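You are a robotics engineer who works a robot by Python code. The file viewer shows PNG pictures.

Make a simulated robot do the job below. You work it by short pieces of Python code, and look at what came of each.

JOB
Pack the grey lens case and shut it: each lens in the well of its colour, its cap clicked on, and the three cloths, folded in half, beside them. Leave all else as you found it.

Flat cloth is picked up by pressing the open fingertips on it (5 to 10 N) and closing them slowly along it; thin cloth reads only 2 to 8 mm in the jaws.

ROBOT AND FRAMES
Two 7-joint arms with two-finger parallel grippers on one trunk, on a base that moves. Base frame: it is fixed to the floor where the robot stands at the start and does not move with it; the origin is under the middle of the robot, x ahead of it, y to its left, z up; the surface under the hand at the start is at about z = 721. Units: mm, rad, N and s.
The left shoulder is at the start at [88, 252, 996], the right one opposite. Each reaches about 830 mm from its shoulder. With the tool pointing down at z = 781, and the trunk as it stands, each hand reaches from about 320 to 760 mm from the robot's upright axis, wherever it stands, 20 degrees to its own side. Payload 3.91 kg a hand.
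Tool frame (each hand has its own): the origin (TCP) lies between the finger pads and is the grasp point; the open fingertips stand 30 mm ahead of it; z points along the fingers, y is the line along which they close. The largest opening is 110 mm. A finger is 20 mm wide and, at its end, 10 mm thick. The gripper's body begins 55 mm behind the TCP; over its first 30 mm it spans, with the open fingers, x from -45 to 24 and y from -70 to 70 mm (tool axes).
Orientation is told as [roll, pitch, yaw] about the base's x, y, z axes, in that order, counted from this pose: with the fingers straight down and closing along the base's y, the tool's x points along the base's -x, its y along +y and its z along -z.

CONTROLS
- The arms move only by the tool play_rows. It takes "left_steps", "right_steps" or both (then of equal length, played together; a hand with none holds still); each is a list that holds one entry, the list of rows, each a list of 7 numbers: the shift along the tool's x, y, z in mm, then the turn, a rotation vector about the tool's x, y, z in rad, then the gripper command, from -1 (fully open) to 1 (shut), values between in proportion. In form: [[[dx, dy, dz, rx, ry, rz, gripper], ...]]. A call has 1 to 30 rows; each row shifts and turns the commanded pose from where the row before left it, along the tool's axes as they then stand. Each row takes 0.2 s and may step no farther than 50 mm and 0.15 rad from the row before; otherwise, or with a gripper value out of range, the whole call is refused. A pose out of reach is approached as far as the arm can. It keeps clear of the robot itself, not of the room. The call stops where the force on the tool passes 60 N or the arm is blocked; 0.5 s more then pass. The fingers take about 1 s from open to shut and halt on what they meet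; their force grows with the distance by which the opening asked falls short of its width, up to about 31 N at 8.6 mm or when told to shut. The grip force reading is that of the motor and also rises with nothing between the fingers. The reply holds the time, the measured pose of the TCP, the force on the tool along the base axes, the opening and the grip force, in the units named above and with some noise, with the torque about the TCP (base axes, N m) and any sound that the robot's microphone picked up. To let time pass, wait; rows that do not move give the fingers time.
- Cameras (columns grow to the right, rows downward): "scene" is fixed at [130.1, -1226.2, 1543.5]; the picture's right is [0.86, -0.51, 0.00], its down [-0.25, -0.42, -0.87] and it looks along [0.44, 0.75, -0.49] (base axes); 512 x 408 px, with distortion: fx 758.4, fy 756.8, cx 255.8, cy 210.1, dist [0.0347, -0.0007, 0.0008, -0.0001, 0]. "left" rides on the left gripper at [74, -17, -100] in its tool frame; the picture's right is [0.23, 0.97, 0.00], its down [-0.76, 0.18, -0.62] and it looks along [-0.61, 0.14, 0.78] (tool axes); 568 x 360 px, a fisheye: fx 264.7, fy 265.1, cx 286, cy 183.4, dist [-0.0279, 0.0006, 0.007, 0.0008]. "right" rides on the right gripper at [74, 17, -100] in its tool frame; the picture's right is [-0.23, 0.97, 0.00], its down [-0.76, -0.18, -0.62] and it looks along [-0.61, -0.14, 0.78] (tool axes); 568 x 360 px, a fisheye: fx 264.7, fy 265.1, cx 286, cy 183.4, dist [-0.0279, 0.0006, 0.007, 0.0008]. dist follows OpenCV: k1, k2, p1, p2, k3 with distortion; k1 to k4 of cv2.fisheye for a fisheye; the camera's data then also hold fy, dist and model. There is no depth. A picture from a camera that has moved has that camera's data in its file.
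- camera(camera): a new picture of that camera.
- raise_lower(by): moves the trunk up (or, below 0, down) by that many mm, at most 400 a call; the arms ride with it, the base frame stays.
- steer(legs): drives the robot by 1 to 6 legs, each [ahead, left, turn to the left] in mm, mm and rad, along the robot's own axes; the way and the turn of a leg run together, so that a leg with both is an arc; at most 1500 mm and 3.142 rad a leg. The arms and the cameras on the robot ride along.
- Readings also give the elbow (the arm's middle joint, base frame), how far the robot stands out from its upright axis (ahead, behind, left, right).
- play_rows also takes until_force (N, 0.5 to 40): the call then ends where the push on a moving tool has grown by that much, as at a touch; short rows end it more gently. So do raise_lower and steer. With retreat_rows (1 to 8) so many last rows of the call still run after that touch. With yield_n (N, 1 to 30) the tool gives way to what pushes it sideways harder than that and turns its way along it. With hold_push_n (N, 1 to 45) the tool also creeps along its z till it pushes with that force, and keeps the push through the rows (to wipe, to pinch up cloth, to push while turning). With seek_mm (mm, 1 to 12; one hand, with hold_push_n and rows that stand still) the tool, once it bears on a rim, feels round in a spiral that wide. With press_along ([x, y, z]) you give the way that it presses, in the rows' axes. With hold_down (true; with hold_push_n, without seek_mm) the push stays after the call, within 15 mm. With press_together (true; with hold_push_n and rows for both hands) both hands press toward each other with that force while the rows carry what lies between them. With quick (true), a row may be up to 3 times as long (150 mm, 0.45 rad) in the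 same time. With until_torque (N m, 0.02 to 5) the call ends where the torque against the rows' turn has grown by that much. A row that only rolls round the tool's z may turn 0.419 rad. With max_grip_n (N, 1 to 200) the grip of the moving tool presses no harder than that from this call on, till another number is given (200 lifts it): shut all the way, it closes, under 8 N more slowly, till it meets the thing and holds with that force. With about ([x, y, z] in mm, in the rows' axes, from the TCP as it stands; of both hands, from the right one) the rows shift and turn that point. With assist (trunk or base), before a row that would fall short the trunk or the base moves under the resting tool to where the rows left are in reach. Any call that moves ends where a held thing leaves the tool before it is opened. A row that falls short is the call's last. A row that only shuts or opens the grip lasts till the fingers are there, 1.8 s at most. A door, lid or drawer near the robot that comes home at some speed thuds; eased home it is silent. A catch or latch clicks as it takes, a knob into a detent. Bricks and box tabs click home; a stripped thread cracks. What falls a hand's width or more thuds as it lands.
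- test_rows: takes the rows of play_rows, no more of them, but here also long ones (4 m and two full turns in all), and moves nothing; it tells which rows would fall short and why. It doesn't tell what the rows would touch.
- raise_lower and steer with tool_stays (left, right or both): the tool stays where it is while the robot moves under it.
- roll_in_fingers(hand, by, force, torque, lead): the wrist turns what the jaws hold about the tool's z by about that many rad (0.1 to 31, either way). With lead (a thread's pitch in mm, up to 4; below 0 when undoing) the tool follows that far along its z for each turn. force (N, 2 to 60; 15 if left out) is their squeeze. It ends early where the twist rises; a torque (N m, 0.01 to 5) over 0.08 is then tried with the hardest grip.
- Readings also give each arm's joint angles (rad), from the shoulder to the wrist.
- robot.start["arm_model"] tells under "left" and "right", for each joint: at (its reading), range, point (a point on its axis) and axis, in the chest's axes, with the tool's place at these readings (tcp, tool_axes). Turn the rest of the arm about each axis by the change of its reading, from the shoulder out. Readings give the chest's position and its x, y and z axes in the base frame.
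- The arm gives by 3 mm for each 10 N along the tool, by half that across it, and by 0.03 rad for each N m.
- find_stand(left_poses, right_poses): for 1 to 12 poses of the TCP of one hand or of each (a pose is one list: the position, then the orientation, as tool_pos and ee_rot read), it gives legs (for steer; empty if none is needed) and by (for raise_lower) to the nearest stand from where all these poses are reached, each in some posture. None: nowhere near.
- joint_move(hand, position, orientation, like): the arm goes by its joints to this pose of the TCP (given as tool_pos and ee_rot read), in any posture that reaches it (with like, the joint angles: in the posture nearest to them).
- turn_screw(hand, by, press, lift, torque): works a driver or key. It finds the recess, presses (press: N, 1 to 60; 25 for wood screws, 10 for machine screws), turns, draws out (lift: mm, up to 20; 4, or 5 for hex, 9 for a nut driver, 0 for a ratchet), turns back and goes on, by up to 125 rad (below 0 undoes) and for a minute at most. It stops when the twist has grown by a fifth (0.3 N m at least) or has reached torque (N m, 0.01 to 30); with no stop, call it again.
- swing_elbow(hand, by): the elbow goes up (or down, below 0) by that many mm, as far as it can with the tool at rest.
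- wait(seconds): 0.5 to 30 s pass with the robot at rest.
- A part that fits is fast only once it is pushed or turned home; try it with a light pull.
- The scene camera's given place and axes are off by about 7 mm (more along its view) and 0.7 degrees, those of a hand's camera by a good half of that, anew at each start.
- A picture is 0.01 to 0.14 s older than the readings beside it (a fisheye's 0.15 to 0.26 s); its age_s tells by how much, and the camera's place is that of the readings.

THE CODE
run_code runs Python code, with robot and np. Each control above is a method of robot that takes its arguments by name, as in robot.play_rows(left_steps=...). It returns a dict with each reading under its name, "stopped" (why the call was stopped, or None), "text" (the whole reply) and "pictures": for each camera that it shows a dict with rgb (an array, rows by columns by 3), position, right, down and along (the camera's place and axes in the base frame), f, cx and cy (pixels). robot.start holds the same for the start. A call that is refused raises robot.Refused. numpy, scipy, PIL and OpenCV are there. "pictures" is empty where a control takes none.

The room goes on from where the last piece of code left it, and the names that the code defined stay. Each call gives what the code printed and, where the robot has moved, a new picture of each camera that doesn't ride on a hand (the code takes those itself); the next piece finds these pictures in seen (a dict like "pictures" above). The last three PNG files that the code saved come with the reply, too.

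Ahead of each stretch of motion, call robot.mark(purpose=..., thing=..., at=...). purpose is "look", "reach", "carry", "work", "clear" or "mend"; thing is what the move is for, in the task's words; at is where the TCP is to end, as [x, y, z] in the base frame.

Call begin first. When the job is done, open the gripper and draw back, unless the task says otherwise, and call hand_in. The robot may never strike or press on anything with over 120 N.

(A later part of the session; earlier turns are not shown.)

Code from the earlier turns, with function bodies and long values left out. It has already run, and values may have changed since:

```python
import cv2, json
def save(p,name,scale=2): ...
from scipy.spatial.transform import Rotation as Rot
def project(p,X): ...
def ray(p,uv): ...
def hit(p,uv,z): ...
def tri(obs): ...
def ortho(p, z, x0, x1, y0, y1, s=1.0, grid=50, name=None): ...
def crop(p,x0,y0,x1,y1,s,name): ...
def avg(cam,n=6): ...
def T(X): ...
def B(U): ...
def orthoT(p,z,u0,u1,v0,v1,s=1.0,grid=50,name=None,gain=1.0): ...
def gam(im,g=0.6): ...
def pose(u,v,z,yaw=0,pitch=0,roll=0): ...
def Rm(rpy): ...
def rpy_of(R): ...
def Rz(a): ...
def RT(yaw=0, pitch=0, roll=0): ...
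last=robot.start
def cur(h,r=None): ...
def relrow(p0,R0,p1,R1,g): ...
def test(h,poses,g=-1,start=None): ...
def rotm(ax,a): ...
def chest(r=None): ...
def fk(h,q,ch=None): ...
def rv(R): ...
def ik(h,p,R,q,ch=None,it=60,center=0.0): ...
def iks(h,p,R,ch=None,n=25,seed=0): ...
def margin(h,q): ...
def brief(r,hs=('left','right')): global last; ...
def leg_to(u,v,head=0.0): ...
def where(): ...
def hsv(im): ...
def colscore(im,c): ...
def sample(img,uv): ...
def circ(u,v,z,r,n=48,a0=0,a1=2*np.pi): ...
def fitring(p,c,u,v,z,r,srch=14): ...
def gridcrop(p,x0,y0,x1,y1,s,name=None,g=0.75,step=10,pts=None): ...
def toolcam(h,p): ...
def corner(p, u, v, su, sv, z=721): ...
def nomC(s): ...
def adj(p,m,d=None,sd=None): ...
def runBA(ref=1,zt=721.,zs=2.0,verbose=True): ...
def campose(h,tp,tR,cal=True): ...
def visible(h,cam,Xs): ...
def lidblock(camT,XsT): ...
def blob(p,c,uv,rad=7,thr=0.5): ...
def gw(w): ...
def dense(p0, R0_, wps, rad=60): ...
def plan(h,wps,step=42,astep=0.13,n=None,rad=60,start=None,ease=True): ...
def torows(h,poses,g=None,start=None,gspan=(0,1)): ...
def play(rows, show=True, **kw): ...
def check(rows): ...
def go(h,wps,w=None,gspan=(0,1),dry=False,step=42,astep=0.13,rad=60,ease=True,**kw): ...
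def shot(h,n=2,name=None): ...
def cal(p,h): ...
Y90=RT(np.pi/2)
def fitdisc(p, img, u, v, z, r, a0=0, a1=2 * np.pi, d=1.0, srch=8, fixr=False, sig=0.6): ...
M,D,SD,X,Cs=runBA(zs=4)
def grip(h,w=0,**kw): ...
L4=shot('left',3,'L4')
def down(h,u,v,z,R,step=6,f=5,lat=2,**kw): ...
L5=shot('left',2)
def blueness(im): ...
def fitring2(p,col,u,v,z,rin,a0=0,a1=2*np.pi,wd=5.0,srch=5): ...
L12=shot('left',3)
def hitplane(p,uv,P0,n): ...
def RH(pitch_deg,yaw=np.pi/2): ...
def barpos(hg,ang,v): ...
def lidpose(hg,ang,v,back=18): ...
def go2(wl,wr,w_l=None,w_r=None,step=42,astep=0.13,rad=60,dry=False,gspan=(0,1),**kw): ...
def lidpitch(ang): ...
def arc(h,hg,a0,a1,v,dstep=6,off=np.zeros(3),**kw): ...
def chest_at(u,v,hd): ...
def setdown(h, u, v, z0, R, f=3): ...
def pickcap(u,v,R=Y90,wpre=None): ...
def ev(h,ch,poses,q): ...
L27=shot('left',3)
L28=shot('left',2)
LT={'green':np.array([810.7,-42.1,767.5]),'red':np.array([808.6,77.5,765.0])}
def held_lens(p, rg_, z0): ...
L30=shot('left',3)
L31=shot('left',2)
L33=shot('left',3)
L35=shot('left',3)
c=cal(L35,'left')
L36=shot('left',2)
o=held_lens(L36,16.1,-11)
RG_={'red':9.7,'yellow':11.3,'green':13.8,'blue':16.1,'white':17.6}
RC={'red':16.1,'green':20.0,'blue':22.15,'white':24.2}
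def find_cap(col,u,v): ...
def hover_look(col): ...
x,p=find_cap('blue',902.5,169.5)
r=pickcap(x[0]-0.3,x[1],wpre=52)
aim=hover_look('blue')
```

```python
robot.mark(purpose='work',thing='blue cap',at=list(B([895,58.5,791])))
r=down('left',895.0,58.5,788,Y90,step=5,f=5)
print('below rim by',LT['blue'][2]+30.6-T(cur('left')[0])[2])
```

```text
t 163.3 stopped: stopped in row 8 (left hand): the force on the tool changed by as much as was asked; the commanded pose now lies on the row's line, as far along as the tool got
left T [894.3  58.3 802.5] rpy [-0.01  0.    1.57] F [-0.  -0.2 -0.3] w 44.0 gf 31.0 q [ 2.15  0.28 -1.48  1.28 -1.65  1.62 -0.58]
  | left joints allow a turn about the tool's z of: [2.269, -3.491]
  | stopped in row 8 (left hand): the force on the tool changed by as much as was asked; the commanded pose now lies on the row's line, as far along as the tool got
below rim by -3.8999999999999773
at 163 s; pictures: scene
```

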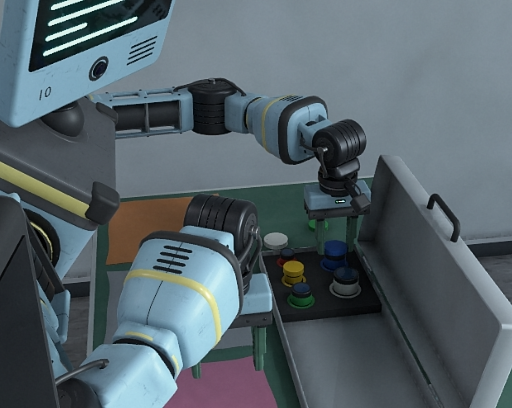

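```python
r=play({'left':[[0,0,0,0,0,0,1]]*5},hold_push_n=6,yield_n=1.5)
print('below rim by',LT['blue'][2]+30.8-T(cur('left')[0])[2], last['left_moment'])
p=shot('left',2); gridcrop(p,220,55,360,195,5,'a.png',g=0.6,step=0); gridcrop(avg('scene',3),300,220,380,300,8,'b.png',step=0,g=0.6)
```

```text
t 164.4 stopped: None
left T [894.6  58.5 800.9] rpy [-0.01  0.01  1.57] F [-0.4  0.   5.8] w 44.0 gf 30.9 q [ 2.14  0.29 -1.48  1.29 -1.65  1.62 -0.58]
  | left joints allow a turn about the tool's z of: [2.269, -3.491]
below rim by -2.1000000000000227 [-0.07, 0.05, 0.0]
at 164 s; pictures: scene, a.png, b.png
```

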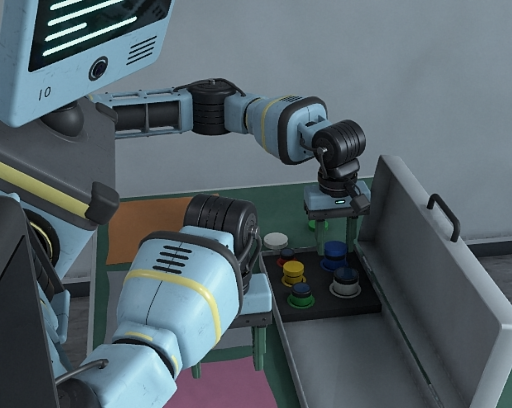

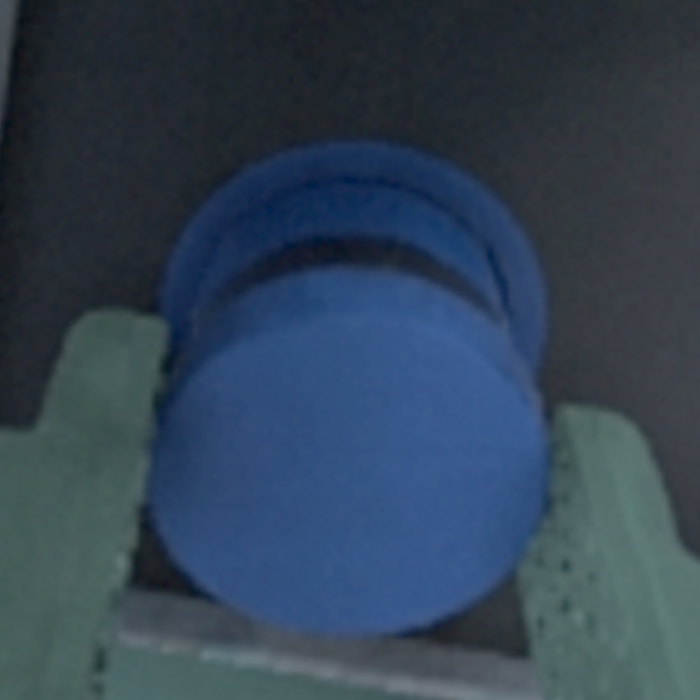

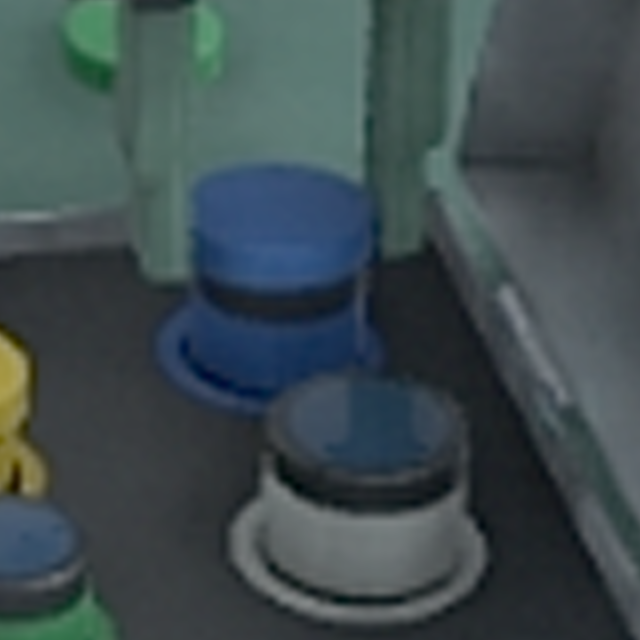

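```python
play({'left':[[0.6,0,-3.5,0,0,0,1],[0.9,0,0,0,0,0,1]]},show=False)
r=play({'left':[[0,0,0,0,0,0,1]]*5},hold_push_n=6,yield_n=1.5)
print('below rim by',LT['blue'][2]+30.8-T(cur('left')[0])[2], T(last['left_moment'])*1000)
p=shot('left',2); gridcrop(p,220,55,360,195,5,'a.png',g=0.6,step=0)
```

```text
t 165.0 stopped: None
  | left joints allow a turn about the tool's z of: [2.269, -3.491]
t 166.2 stopped: None
left T [895.   57.  798.4] rpy [-0.01  0.    1.57] F [-0.2 -0.4  5.3] w 44.0 gf 30.7 q [ 2.14  0.28 -1.48  1.28 -1.65  1.62 -0.58]
  | left joints allow a turn about the tool's z of: [2.269, -3.491]
below rim by 0.39999999999997726 [104.09   8.09  10.  ]
at 166 s; pictures: scene, a.png
```

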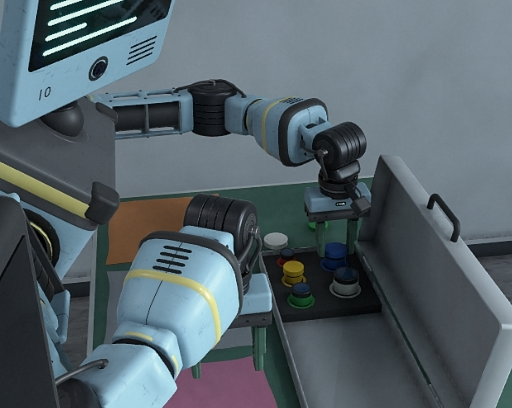

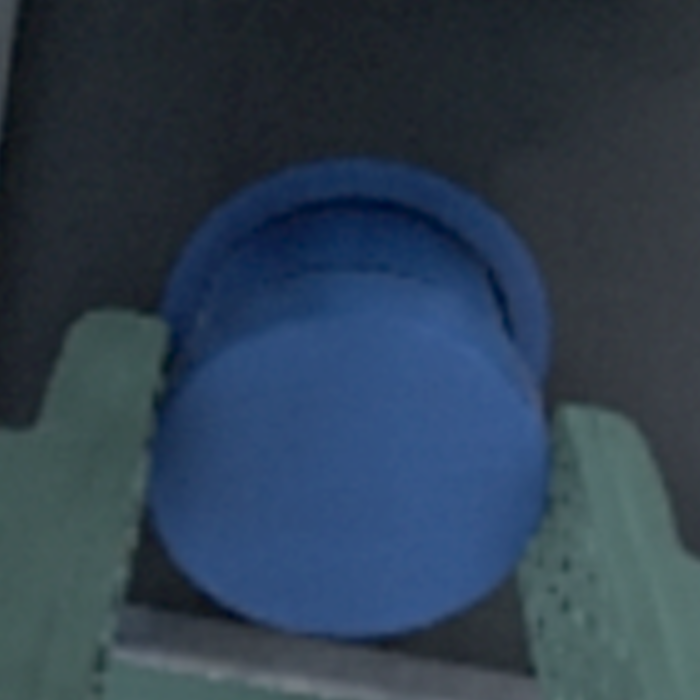

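```python
r=play({'left':[[-0.6,0,0,0,0,0,1]]*4+[[0,0,0,0,0,0,1]]*2},hold_push_n=5)
print('below rim by',LT['blue'][2]+30.8-T(cur('left')[0])[2], T(last['left_moment'])*1000)
p=shot('left',2); gridcrop(p,220,55,360,195,5,'a.png',g=0.6,step=0); gridcrop(avg('scene',3),300,220,380,300,8,'b.png',step=0,g=0.6)
```

```text
t 167.7 stopped: None
left T [894.5  59.  798.9] rpy [-0.01  0.    1.57] F [ 0.6 -0.8  4. ] w 44.0 gf 31.3 q [ 2.14  0.28 -1.48  1.28 -1.65  1.62 -0.59]
  | left joints allow a turn about the tool's z of: [2.269, -3.491]
below rim by -0.10000000000002274 [ 85.44   0.87 -10.  ]
at 168 s; pictures: scene, a.png, b.png
```

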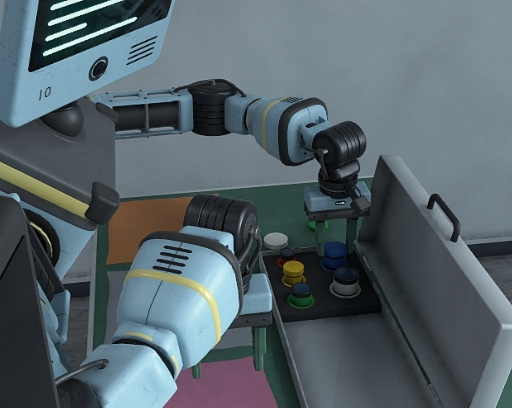

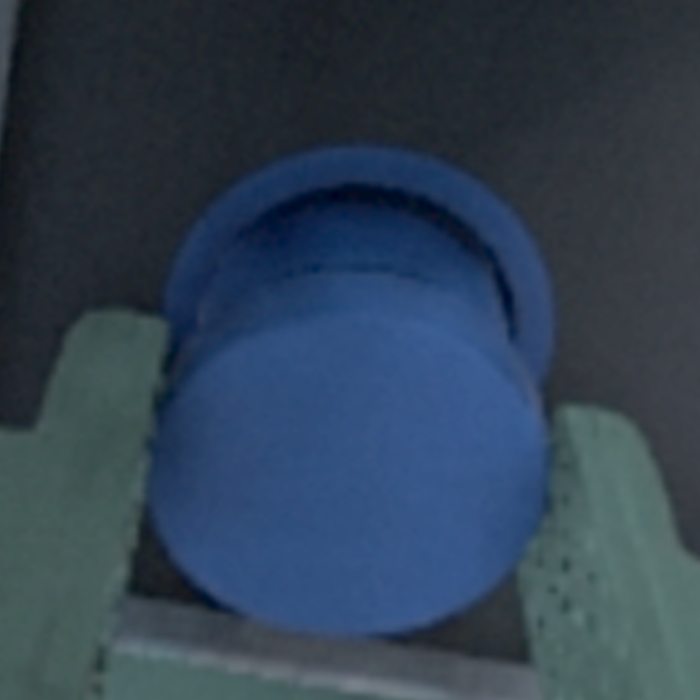

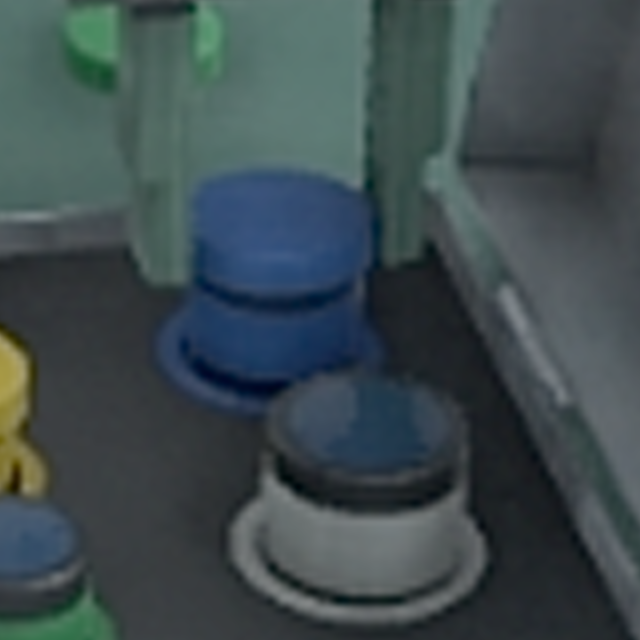

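```python
pc=shot('left',6); tc=adj(toolcam('left',pc),M['left'])
col=np.mean(pc['rgb'][:,287:293].astype(float),axis=(1,2))
for y in list(range(104,122))+list(range(178,187)): print(y,round(col[y],1),end='; ')
print()
for th in (0,3,6,9):
    Q=Rot.from_rotvec([0,-np.radians(th),0]).as_matrix(); piv=np.array([-1.3,0,25.5])
    pts=np.array([[22.15,0,5.3],[22.15,0,-4.2],[-22.15,0,-4.2]])@Q.T+piv
    print(th,pts[0],project(tc,pts)[:,1])
```

```text
104 23.3; 105 25.0; 106 26.4; 107 27.1; 108 24.9; 109 27.2; 110 35.3; 111 37.5; 112 38.2; 113 39.3; 114 40.1; 115 41.0; 116 41.1; 117 41.7; 118 44.6; 119 46.3; 120 45.6; 121 45.0; 178 47.3; 179 47.3; 180 46.7; 181 44.6; 182 39.1; 183 35.1; 184 33.0; 185 33.6; 186 36.1; 
0 [20.85  0.   30.8 ] [109.73 116.96 183.25]
3 [20.54  0.   31.95] [109.42 115.7  184.15]
6 [20.17  0.   33.09] [109.21 114.56 184.97]
9 [19.75  0.   34.2 ] [109.12 113.53 185.71]
at 168 s; pictures: none, as the robot has not moved
```

```python
r=play({'left':[[0.9,0,0,0,0,0,1]]*3},hold_push_n=5); print(T(last['left_moment'])*1000)
r=play({'left':[[0,0,0,0,0,0,1]]*6},hold_push_n=20); print(T(last['left_moment'])*1000)
p=shot('left',2); gridcrop(p,220,55,360,195,5,'a.png',g=0.6,step=0); gridcrop(avg('scene',3),300,220,380,300,8,'b.png',step=0,g=0.6)
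```

```text
t 168.5 stopped: None
left T [895.2  57.1 798.2] rpy [-0.01 -0.    1.57] F [-0.  -0.4  5.1] w 44.0 gf 30.8 q [ 2.14  0.28 -1.48  1.27 -1.65  1.62 -0.58]
  | left joints allow a turn about the tool's z of: [2.269, -3.491]
[101.98 -14.17   0.  ]
t 169.9 stopped: None
left T [895.1  56.4 796.3] rpy [-0.01  0.    1.57] F [-1.5  1.4 19.7] w 44.0 gf 31.1 q [ 2.14  0.27 -1.48  1.27 -1.65  1.62 -0.59]
  | left joints allow a turn about the tool's z of: [2.269, -3.665]
  | heard: snap
[141.14 161.8  -10.  ]
at 170 s; pictures: scene, a.png, b.png
```

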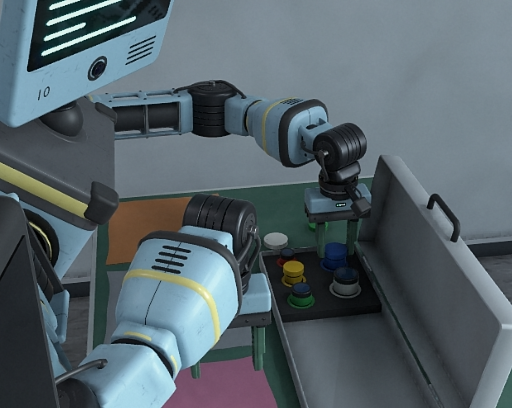

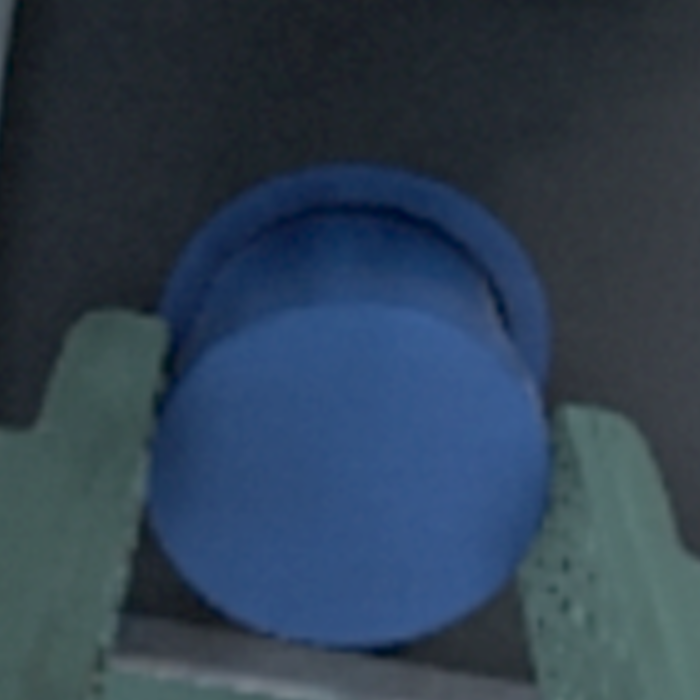

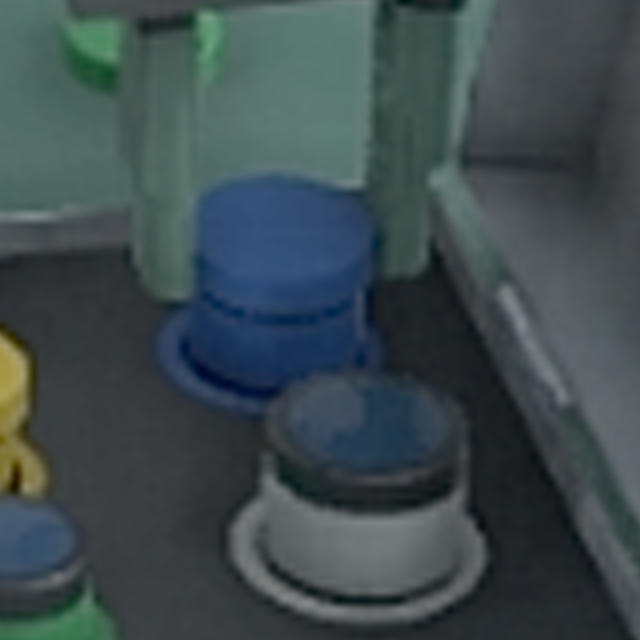

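```python
def pull_check():
    z0=T(cur('left')[0])[2]
    r=play({'left':[[0,0,-5,0,0,0,1],[0,0,-5,0,0,0,1],[0,0,-3,0,0,0,1],[0,0,0,0,0,0,1],[0,0,0,0,0,0,1]]})
    dz=T(cur('left')[0])[2]-z0; print('lifted',dz,'Fz',r['left_contact_force'][2]); return dz,r['left_contact_force'][2]
dz,fz=pull_check()
gridcrop(avg('scene',3),300,220,380,300,8,'b.png',step=0,g=0.6)
```

```text
t 171.0 stopped: None
left T [895.   56.7 798.1] rpy [-0.    0.    1.57] F [-0.1 -0.1 -1.6] w 44.0 gf 31.5 q [ 2.14  0.28 -1.48  1.27 -1.65  1.62 -0.59]
  | left joints allow a turn about the tool's z of: [2.269, -3.491]
lifted 1.8000000000000682 Fz -1.6
at 171 s; pictures: scene, b.png
```

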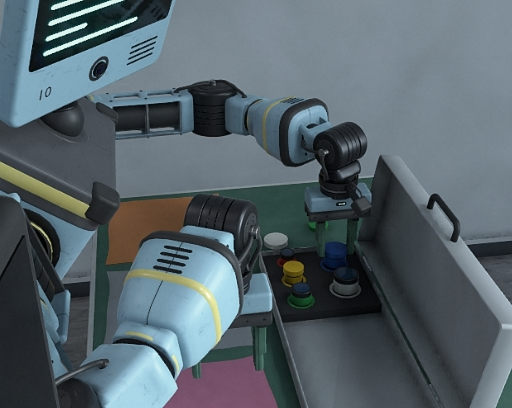

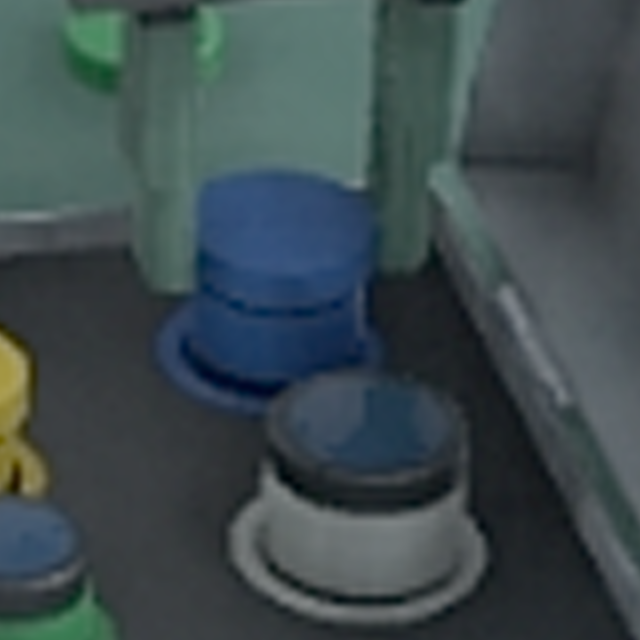

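```python
robot.mark(purpose='clear',thing='blue cap',at=list(B([895,57,835])))
play({'left':[[0,0,1.5,0,0,0,1],[0,0,0,0,0,0,gw(62)]]})
pN=shot('left',3)
for col,views in (('green',dict(L28=L28,L35=L35,L36=L36,pN=pN,L31=L31)),('red',dict(L5=L5,L35=L35,L36=L36,pN=pN,L33=L33)),('white',dict(L31=L31,L30=L30))):
    for n,p in views.items():
        if n=='L30': continue
        c=cal(p,'left'); out=[]
        for z in (LT[col][2]-2,LT[col][2]+2,LT[col][2]+6):
            x,s=fitdisc(c,blueness(p['rgb']),LT[col][0],LT[col][1],z,RG_[col],srch=7); out.append(f'z{z:.0f}: {x.round(2)} {s:.0f}')
        print(col,n,' | '.join(out))
```

```text
t 171.7 stopped: None
left T [895.4  56.8 797.4] rpy [-0.    0.    1.57] F [ 0.  -0.1 -0.3] w 62.1 gf 0.1 q [ 2.14  0.28 -1.48  1.27 -1.65  1.62 -0.59]
  | left joints allow a turn about the tool's z of: [2.269, -3.491]
green L28 z766: [810.32 -40.83  14.21] 26 | z770: [811.05 -43.43  13.7 ] 27 | z774: [811.79 -46.04  13.18] 28
green L35 z766: [807.21 -43.54  14.13] 21 | z770: [810.78 -42.56  13.66] 22 | z774: [814.32 -41.56  13.19] 23
green L36 z766: [807.26 -43.44  14.12] 22 | z770: [811.04 -42.37  13.64] 23 | z774: [814.79 -41.3   13.14] 23
green pN z766: [807.83 -43.38  14.09] 21 | z770: [811.03 -42.58  13.67] 21 | z774: [814.23 -41.78  13.24] 22
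green L31 z766: [807.7  -41.63  14.14] 18 | z770: [811.44 -43.45  13.65] 19 | z774: [815.14 -45.28  13.15] 20
red L5 z763: [808.19  78.87   9.97] 24 | z767: [808.85  76.34   9.62] 25 | z771: [809.51  73.8    9.29] 26
red L35 z763: [807.64  80.55  10.23] 16 | z767: [811.15  77.46   9.89] 16 | z771: [814.66  74.39   9.56] 17
red L36 z763: [807.67  80.62  10.24] 16 | z767: [811.34  77.44   9.88] 16 | z771: [815.03  74.2    9.52] 17
red pN z763: [806.84  79.31   9.19] 14 | z767: [810.04  76.5    8.92] 15 | z771: [813.24  73.71   8.65] 15
red L33 z763: [809.08  78.42  10.19] 17 | z767: [811.92  75.87   9.91] 17 | z771: [814.78  73.34   9.61] 17
white L31 z770: [894.84 -19.49  18.  ] 22 | z774: [895.55 -22.18  17.35] 23 | z778: [896.3  -24.86  16.71] 23
at 172 s; pictures: scene
```

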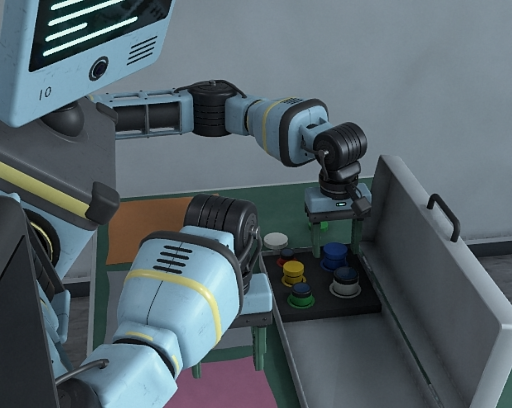

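```python
LT['green']=np.array([811.0,-42.9,769.7]); LT['red']=np.array([810.0,77.6,766.0]); RG_['green']=13.68
def gos(h,wps,w=None,step=42,rad=30,still=1,**kw):
    # as go, with a still last row so that the next picture is of the hand at rest
    poses=plan(h,[(B(a),b) for a,b in wps],step,0.13,rad=rad); rows=torows(h,poses,None if w is None else gw(w)); rows+=[[0,0,0,0,0,0,rows[-1][6]]]*still
    t=check({h:rows}); assert 'would fall short: row' not in t,t
    r=play({h:rows},**kw); assert not r['stopped']; return r
robot.mark(purpose='reach',thing='green cap',at=list(B([902.5,229.5,750])))
gos('left',[([894,57,832],Y90),([872,120,830],Y90),([902.5,229.5,815],Y90),([902.5,229.5,764],Y90)],w=62,rad=22,step=34)
x,p=find_cap('green',902.5,229.5)
r=pickcap(x[0]-0.3,x[1],wpre=48); assert 37<last['left_width']<43
robot.mark(purpose='carry',thing='green cap',at=list(B([811,-43,794])))
gos('left',[([900,229,828],Y90),([811,-42.9,830],Y90)],rad=40,step=40)
aim=hover_look('green'); print(aim)
```

```text
t 173.9 stopped: None
left T [901.8 230.3 764.1] rpy [0.   0.   1.57] F [ 0.  -0.1 -0.1] w 62.1 gf 0.1 q [ 2.06  0.65 -1.46  1.39 -1.68  1.57 -0.84]
  | left joints allow a turn about the tool's z of: [2.094, -3.84]
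cap [904.25 227.85  19.71] 21
t 175.5 stopped: stopped in row 5 (left hand): the force on the tool changed by as much as was asked; the commanded pose now lies on the row's line, as far along as the tool got
left T [903.6 227.1 749.7] rpy [ 0.   -0.    1.57] F [-0.2 -0.1 -0.2] w 62.1 gf 0.0 q [ 2.04  0.64 -1.47  1.37 -1.7   1.55 -0.84]
  | left joints allow a turn about the tool's z of: [2.094, -3.84]
  | stopped in row 5 (left hand): the force on the tool changed by as much as was asked; the commanded pose now lies on the row's line, as far along as the tool got
t 176.9 stopped: None
left T [903.8 227.2 750.5] rpy [ 0.   -0.    1.57] F [ 0.1 -0.2 -0.5] w 39.7 gf 31.4 q [ 2.04  0.64 -1.47  1.38 -1.7   1.55 -0.84]
  | left joints allow a turn about the tool's z of: [2.094, -3.84]
t 179.3 stopped: None
left T [810.1 -42.9 829.6] rpy [0.   0.   1.57] F [-0.2 -0.2 -0.2] w 39.7 gf 31.1 q [ 2.16  0.12 -1.44  1.46 -1.62  1.69 -0.24]
  | left joints allow a turn about the tool's z of: [2.618, -3.316]
tcp [810.1 -42.9 829.6] cap [808.56 -41.29] 8 lens [810.36 -45.3 ] 30 LT [811.  -42.9 769.7]
[811.9  -46.91]
at 179 s; pictures: scene, a.png
```

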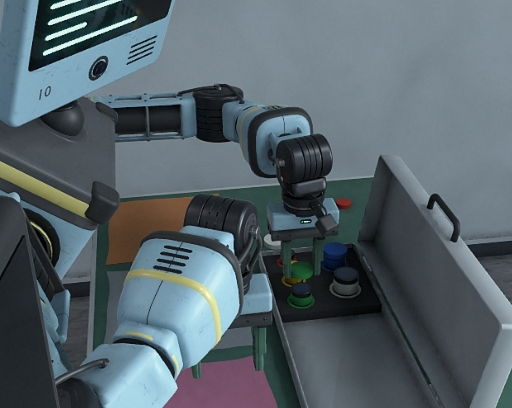

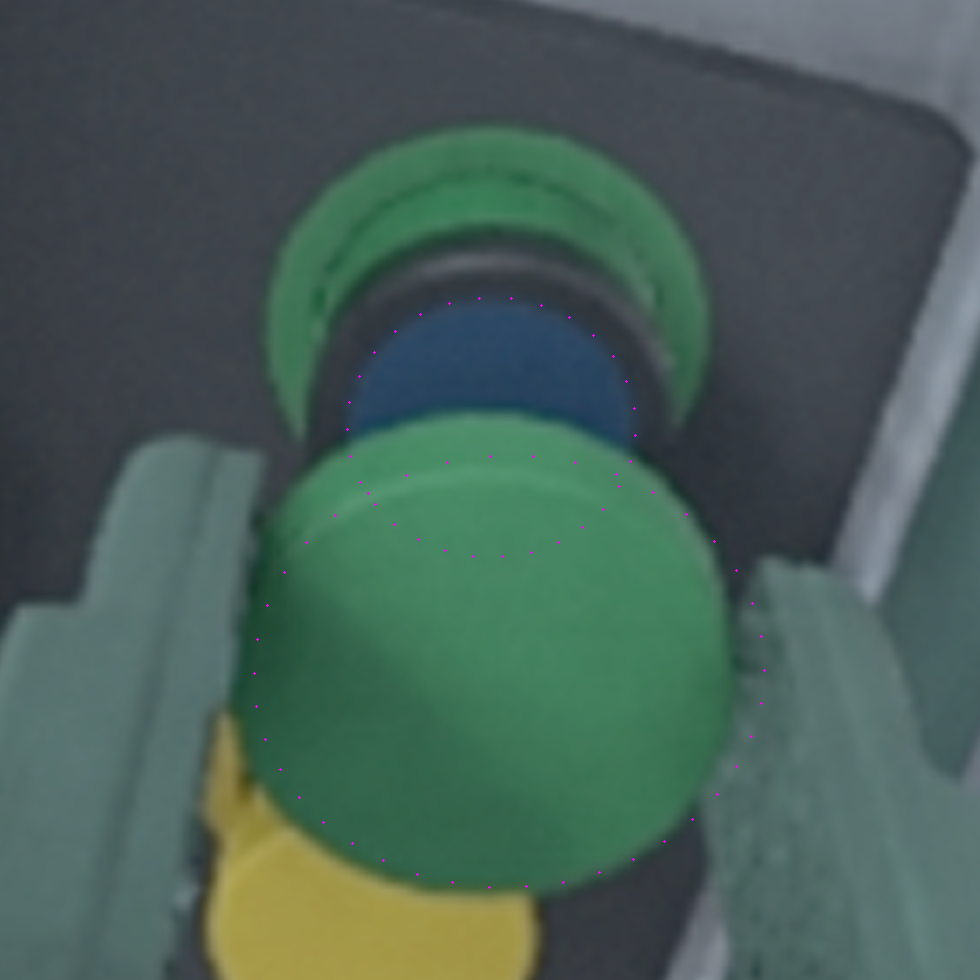

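```python
p=shot('left',4); print(p['age_s'],T(p['position'])); c=cal(p,'left')
for n,q in (('now',p),('L27',L27),('L28',L28),('L35',L35),('L31',L31)):
    cq=cal(q,'left'); img=colscore(q['rgb'],'green')
    a0,a1=(-2.9,-0.3) if n in('now','L27','L28') else (-0.9,0.9)
    print(n,'ring outer',fitdisc(cq,img,810.5,-42.5,740.5,23.9,a0=a0,a1=a1,srch=4,fixr=True)[0][:2], 'glass',fitdisc(cq,blueness(q['rgb']),811,-43,769.7,13.68,a0=-2.6,a1=-0.5,srch=4,fixr=True)[0][:2])
def capoff(p,r_):
    # top outline of the held cap from the colour gradient all round (near edge: the bright bevel)
    c=cal(p,'left'); tz=T(p['tcp'][0]); f=cv2.GaussianBlur(p['rgb'].astype(float),(0,0),0.7)
    def cost(x):
        a=[sample(f[...,k],project(c,circ(x[0],x[1],tz[2]-21.3,r_-0.7,48,-0.1,3.24)))-sample(f[...,k],project(c,circ(x[0],x[1],tz[2]-21.3,r_+0.7,48,-0.1,3.24))) for k in range(3)]
        return -np.sqrt(np.linalg.norm(a,axis=0)).mean()
    b=min((cost([tz[0]+i,tz[1]+j]),i,j) for i in np.arange(-1.5,1.6,0.15) for j in np.arange(-4,4.1,0.15)); return np.array(b[1:])
print('green',capoff(p,19.95),'yellow',capoff(L12,18.0))
o=capoff(p,19.95); tz=T(p['tcp'][0]); gridcrop(p,220,55,360,195,7,'a.png',g=0.6,step=0,pts=project(c,circ(tz[0]+o[0],tz[1]+o[1],tz[2]-21.3,19.95,40)))
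```

```text
0.171 [ 827.37 -116.1   928.7 ]
now ring outer [809.86 -43.69] glass [810.39 -45.32]
L27 ring outer [810.31 -41.78] glass [807.71 -49.98]
L28 ring outer [810.23 -41.93] glass [811.17 -43.57]
L35 ring outer [809.78 -41.34] glass [810.87 -42.43]
L31 ring outer [810.34 -41.83] glass [811.64 -43.53]
green [0.3 3.2] yellow [ 0.6 -0.1]
at 179 s; pictures: a.png
```

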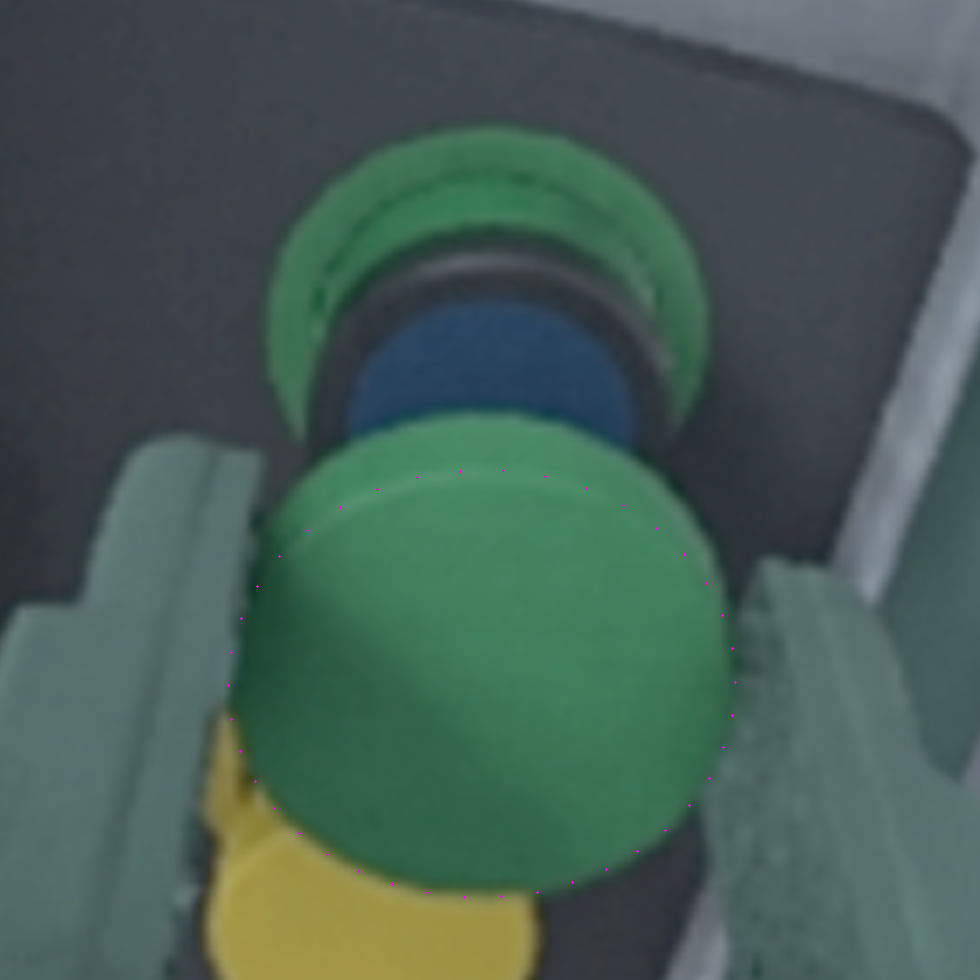

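```python
def settle(col,aim):
    r=down('left',aim[0],aim[1],LT[col][2]+20,Y90,step=5,f=3)
    print('below rim by',round(LT[col][2]+30.8-T(cur('left')[0])[2],1),'M',T(last['left_moment'])*1000); return r
robot.mark(purpose='work',thing='green cap',at=list(B([810.6,-46.3,793])))
r=settle('green',(810.6,-46.3))
p=shot('left',2); gridcrop(p,220,55,360,195,5,'a.png',g=0.6,step=0); print(capoff(p,19.95))
```

```text
t 181.6 stopped: stopped in row 8 (left hand): the force on the tool changed by as much as was asked; the commanded pose now lies on the row's line, as far along as the tool got
left T [810.2 -46.3 795.9] rpy [0.   0.   1.57] F [ 0.1 -0.5  0.8] w 39.7 gf 30.6 q [ 2.11  0.12 -1.48  1.45 -1.67  1.64 -0.25]
  | left joints allow a turn about the tool's z of: [2.618, -3.316]
  | stopped in row 8 (left hand): the force on the tool changed by as much as was asked; the commanded pose now lies on the row's line, as far along as the tool got
below rim by 4.6 M [ 14.43 -37.31   0.  ]
[0.6 3.2]
at 182 s; pictures: scene, a.png
```

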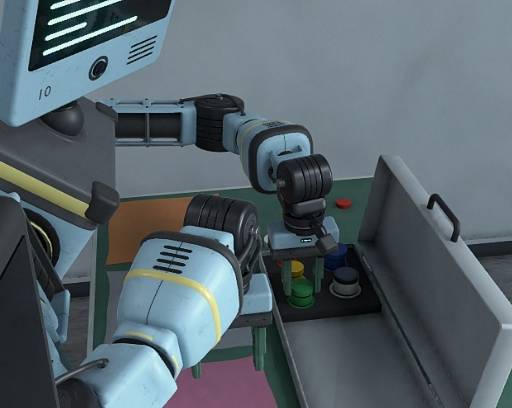

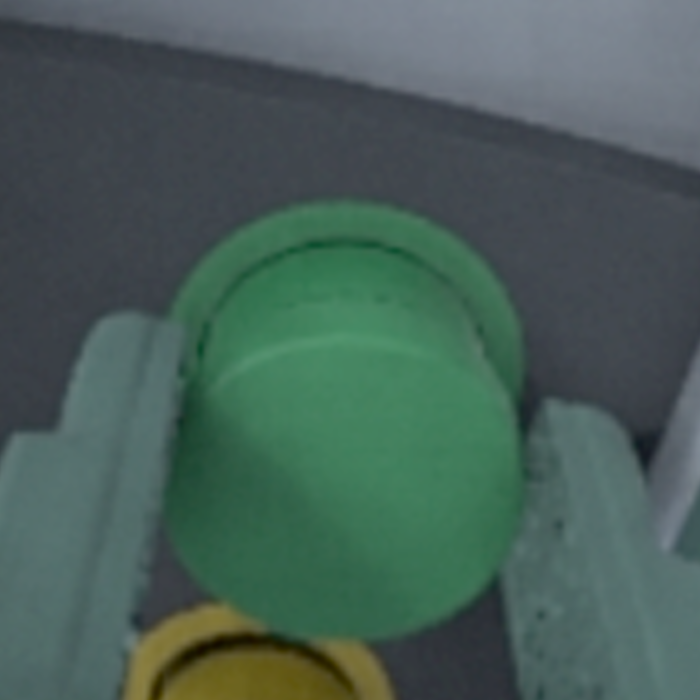

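```python
def press_release(col,wopen):
    r=play({'left':[[0,0,0,0,0,0,1]]*6},hold_push_n=20); assert 'snap' in r['text'] or 'click' in r['text']
    dz,fz=pull_check(); assert fz<-0.45
    robot.mark(purpose='clear',thing=col+' cap',at=list(cur('left')[0]+[0,0,40]))
    play({'left':[[0,0,max(dz-0.3,0),0,0,0,1],[0,0,0,0,0,0,gw(wopen)]]},show=False)
press_release('green',56)
robot.mark(purpose='reach',thing='red cap',at=list(B([978,311.5,750])))
gos('left',[([810.3,-46.3,835],Y90),([880,240,825],Y90),([978,311.5,805],Y90),([978,311.5,764],Y90)],w=54,rad=24,step=40,still=2)
x,p=find_cap('red',978,311.5)
```

```text
t 182.9 stopped: None
left T [810.1 -46.9 794.6] rpy [-0.    0.    1.57] F [-0.5 -0.1 19.9] w 39.7 gf 30.8 q [ 2.11  0.12 -1.48  1.45 -1.67  1.64 -0.25]
  | left joints allow a turn about the tool's z of: [2.618, -3.316]
  | heard: snap
t 184.2 stopped: None
left T [810.7 -45.9 797.4] rpy [-0.    0.    1.57] F [ 0.1 -0.4 -1.4] w 39.7 gf 30.1 q [ 2.12  0.12 -1.48  1.45 -1.67  1.64 -0.25]
  | left joints allow a turn about the tool's z of: [2.618, -3.316]
lifted 2.7999999999999545 Fz -1.4
t 184.9 stopped: None
  | left joints allow a turn about the tool's z of: [2.618, -3.316]
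t 188.2 stopped: None
left T [979.4 311.4 764.2] rpy [ 0.01 -0.01  1.57] F [ 0.1 -0.2 -0.3] w 55.6 gf 0.1 q [ 2.08  0.5  -1.42  0.8  -1.71  1.57 -1.29]
  | left joints allow a turn about the tool's z of: [1.571, -4.189]
cap [979.68 311.26  16.22] 55
at 188 s; pictures: scene
```

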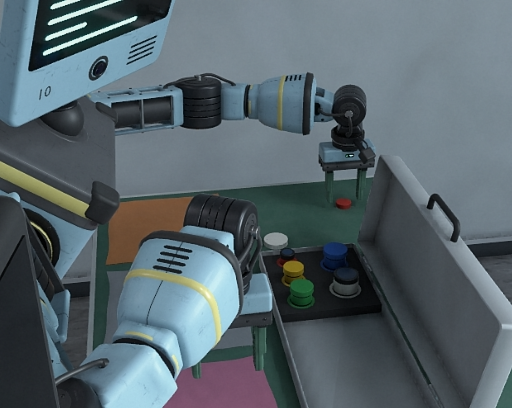

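```python
r=pickcap(x[0]-0.3,x[1]+0.3,wpre=40); assert 29<last['left_width']<35
robot.mark(purpose='carry',thing='red cap',at=list(B([810,77.6,790])))
gos('left',[([979,311.5,815],Y90),([880,235,826],Y90),([810,77.6,826],Y90)],rad=40,step=40,still=2)
def hover2(col,ringr,ringref):
    p=shot('left',4); c=cal(p,'left'); tz=T(cur('left')[0]); lt=LT[col]; o=capoff(p,RC[col]-0.1)
    xl=fitdisc(c,blueness(p['rgb']),lt[0],lt[1],lt[2],RG_[col],a0=-2.5,a1=-0.65,srch=4,fixr=True)[0][:2]
    xr=fitdisc(c,colscore(p['rgb'],col),lt[0],lt[1],740.5,ringr,a0=-2.9,a1=-0.3,srch=4,fixr=True)[0][:2]
    print('tcp',tz,'capoff',o,'lens',xl,'ring',xr,'ringref',ringref,'LT',lt)
    pts=np.vstack([project(c,circ(tz[0]+o[0],tz[1]+o[1],tz[2]-21.3,RC[col]-0.1,40)),project(c,circ(xl[0],xl[1],lt[2],RG_[col],30))])
    gridcrop(p,220,55,360,195,7,'a.png',g=0.6,step=0,pts=pts); return o,xl,xr
ref=[fitdisc(cal(q,'left'),colscore(q['rgb'],'red'),810,78,740.5,19.8,a0=a0,a1=a1,srch=4,fixr=True)[0][:2] for q,a0,a1 in ((L5,-2.7,-0.5),(L4,-2.9,-0.3),(L35,-1.8,0.6))]
o,xl,xr=hover2('red',19.8,ref)
```

```text
t 189.8 stopped: stopped in row 5 (left hand): the force on the tool changed by as much as was asked; the commanded pose now lies on the row's line, as far along as the tool got
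left T [978.9 310.3 748.9] rpy [-0.   -0.    1.57] F [-0.1 -0.4  0.4] w 55.6 gf 0.1 q [ 2.06  0.51 -1.42  0.81 -1.72  1.54 -1.28]
  | left joints allow a turn about the tool's z of: [1.571, -4.363]
  | stopped in row 5 (left hand): the force on the tool changed by as much as was asked; the commanded pose now lies on the row's line, as far along as the tool got
t 190.8 stopped: None
left T [979.5 311.  749.5] rpy [-0.    0.    1.57] F [ 0.2 -0.2 -0.2] w 32.1 gf 30.8 q [ 2.06  0.5  -1.42  0.8  -1.72  1.54 -1.29]
  | left joints allow a turn about the tool's z of: [1.571, -4.363]
t 193.3 stopped: None
left T [810.1  78.  824.9] rpy [-0.01  0.    1.57] F [ 0.1  0.1 -0.3] w 32.1 gf 31.0 q [ 2.11  0.46 -1.39  1.72 -1.63  1.72 -0.33]
  | left joints allow a turn about the tool's z of: [2.618, -3.316]
tcp [810.08  78.04 824.9 ] capoff [0.3  1.25] lens [809.3   78.94] ring [809.73  80.32] ringref [array([808.63,  78.55]), array([808.9,  77.5]), array([809.8 ,  80.17])] LT [810.   77.6 766. ]
at 193 s; pictures: scene, a.png
```

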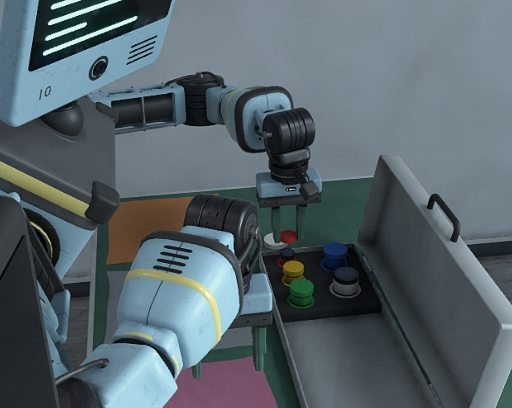

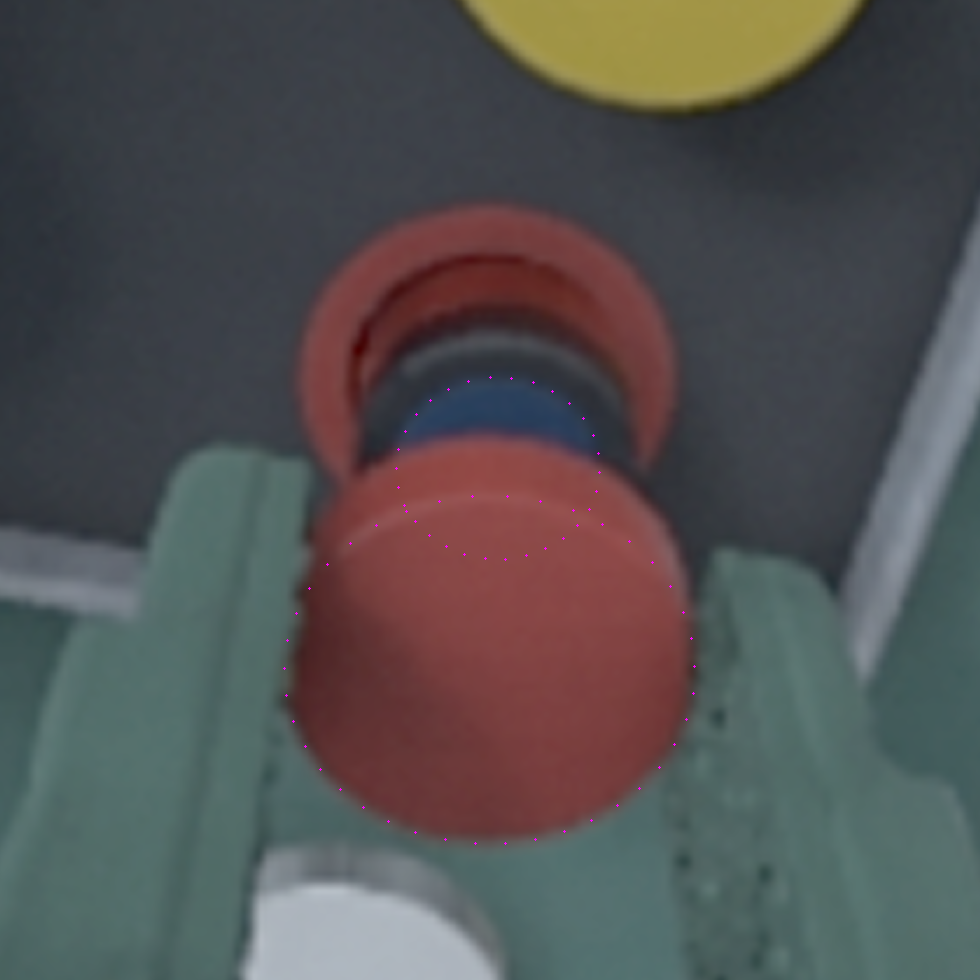

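```python
robot.mark(purpose='work',thing='red cap',at=list(B([809.1,77.9,789])))
r=settle('red',(809.1,77.9))
p=shot('left',2); gridcrop(p,220,55,360,195,5,'a.png',g=0.6,step=0); print(capoff(p,16.0))
```

```text
t 195.5 stopped: stopped in row 8 (left hand): the force on the tool changed by as much as was asked; the commanded pose now lies on the row's line, as far along as the tool got
left T [808.7  77.5 791.9] rpy [0.   0.   1.57] F [ 0.2 -0.   0.9] w 32.1 gf 31.4 q [ 2.06  0.46 -1.42  1.72 -1.68  1.67 -0.33]
  | left joints allow a turn about the tool's z of: [2.618, -3.316]
  | stopped in row 8 (left hand): the force on the tool changed by as much as was asked; the commanded pose now lies on the row's line, as far along as the tool got
below rim by 4.9 M [ 36.69 -39.42   0.  ]
[0.15 1.25]
at 196 s; pictures: scene, a.png
```

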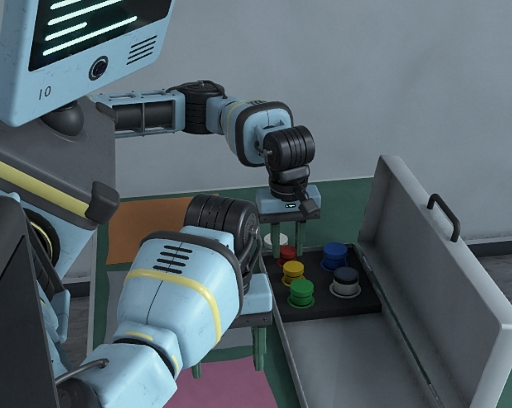

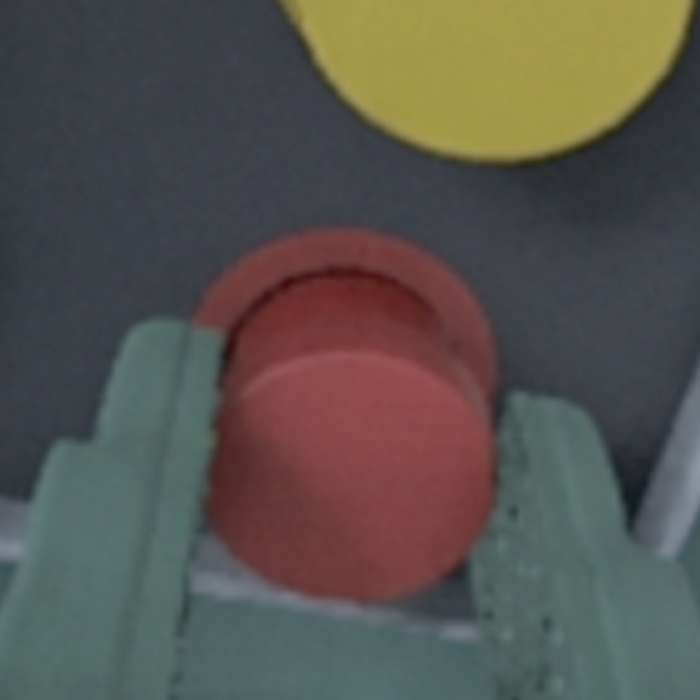

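```python
press_release('red',52)
robot.mark(purpose='reach',thing='white cap',at=list(B([807.3,186.5,750])))
gos('left',[([808.8,77.5,822],Y90),([807.3,186.5,815],Y90),([807.3,186.5,765],Y90)],w=70,rad=20,step=30,still=2)
x,p=find_cap('white',807.3,186.5)
```

```text
t 196.9 stopped: None
left T [809.1  77.8 790.4] rpy [-0.    0.    1.57] F [-1.8  2.3 20.2] w 32.1 gf 30.6 q [ 2.06  0.46 -1.42  1.72 -1.69  1.67 -0.34]
  | left joints allow a turn about the tool's z of: [2.618, -3.316]
  | heard: snap
t 198.0 stopped: None
left T [809.1  77.8 793.5] rpy [0.   0.   1.57] F [ 0.1 -0.2 -1. ] w 32.1 gf 31.4 q [ 2.06  0.46 -1.42  1.72 -1.68  1.68 -0.34]
  | left joints allow a turn about the tool's z of: [2.618, -3.316]
lifted 3.1000000000000227 Fz -1.0
t 198.7 stopped: None
  | left joints allow a turn about the tool's z of: [2.618, -3.316]
t 200.9 stopped: None
left T [806.6 186.8 765.5] rpy [-0.   -0.01  1.57] F [-0.1 -0.3 -0.2] w 71.0 gf 0.1 q [ 1.98  0.75 -1.4   1.83 -1.72  1.64 -0.51]
  | left joints allow a turn about the tool's z of: [2.443, -3.491]
cap [806.71 186.46  24.25] 70
at 201 s; pictures: scene
```

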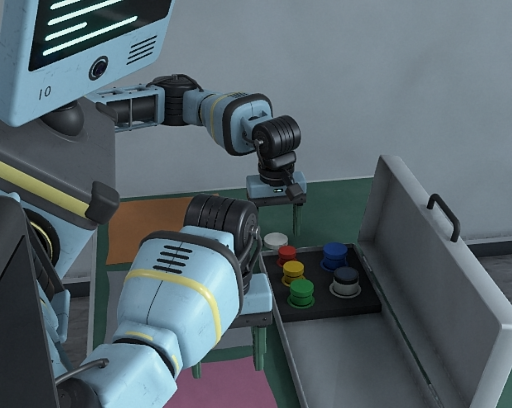

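```python
r=pickcap(x[0]-0.3,x[1]+0.3,wpre=56); assert 45<last['left_width']<51
robot.mark(purpose='carry',thing='white cap',at=list(B([895,-21.5,796])))
gos('left',[([807,186,832],Y90),([860,70,834],Y90),([895.2,-21.5,832],Y90)],rad=36,step=38,still=2)
ref=[fitdisc(cal(q,'left'),colscore(q['rgb'],'white'),895,-22,740.5,28.0,a0=a0,a1=a1,srch=4,fixr=True)[0][:2] for q,a0,a1 in ((L31,-2.6,-0.5),(L27,-2.9,-0.3),(L28,-2.9,-0.3))]
o,xl,xr=hover2('white',28.0,ref)
```

```text
t 202.5 stopped: stopped in row 5 (left hand): the force on the tool changed by as much as was asked; the commanded pose now lies on the row's line, as far along as the tool got
left T [806.4 185.5 750.4] rpy [0.   0.   1.57] F [-0.2 -0.4  0.2] w 71.0 gf 0.0 q [ 1.96  0.75 -1.41  1.83 -1.74  1.61 -0.51]
  | left joints allow a turn about the tool's z of: [2.443, -3.491]
  | stopped in row 5 (left hand): the force on the tool changed by as much as was asked; the commanded pose now lies on the row's line, as far along as the tool got
t 203.8 stopped: None
left T [806.2 185.7 751.1] rpy [0.   0.   1.58] F [-0.2 -0.3 -0.5] w 47.5 gf 31.0 q [ 1.96  0.75 -1.41  1.83 -1.74  1.61 -0.51]
  | left joints allow a turn about the tool's z of: [2.443, -3.491]
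t 206.0 stopped: None
left T [895.1 -21.1 831.4] rpy [ 0.   -0.    1.57] F [-0.2  0.2 -0.6] w 47.5 gf 31.2 q [ 2.15  0.04 -1.38  1.06 -1.7   1.71 -0.57]
  | left joints allow a turn about the tool's z of: [2.443, -3.491]
tcp [895.15 -21.05 831.4 ] capoff [0.6 1.1] lens [895.38 -21.16] ring [895.22 -21.42] ringref [array([894.89, -21.65]), array([895.49, -21.41]), array([894.9 , -21.53])] LT [895.2 -21.3 772.5]
at 206 s; pictures: scene, a.png
```

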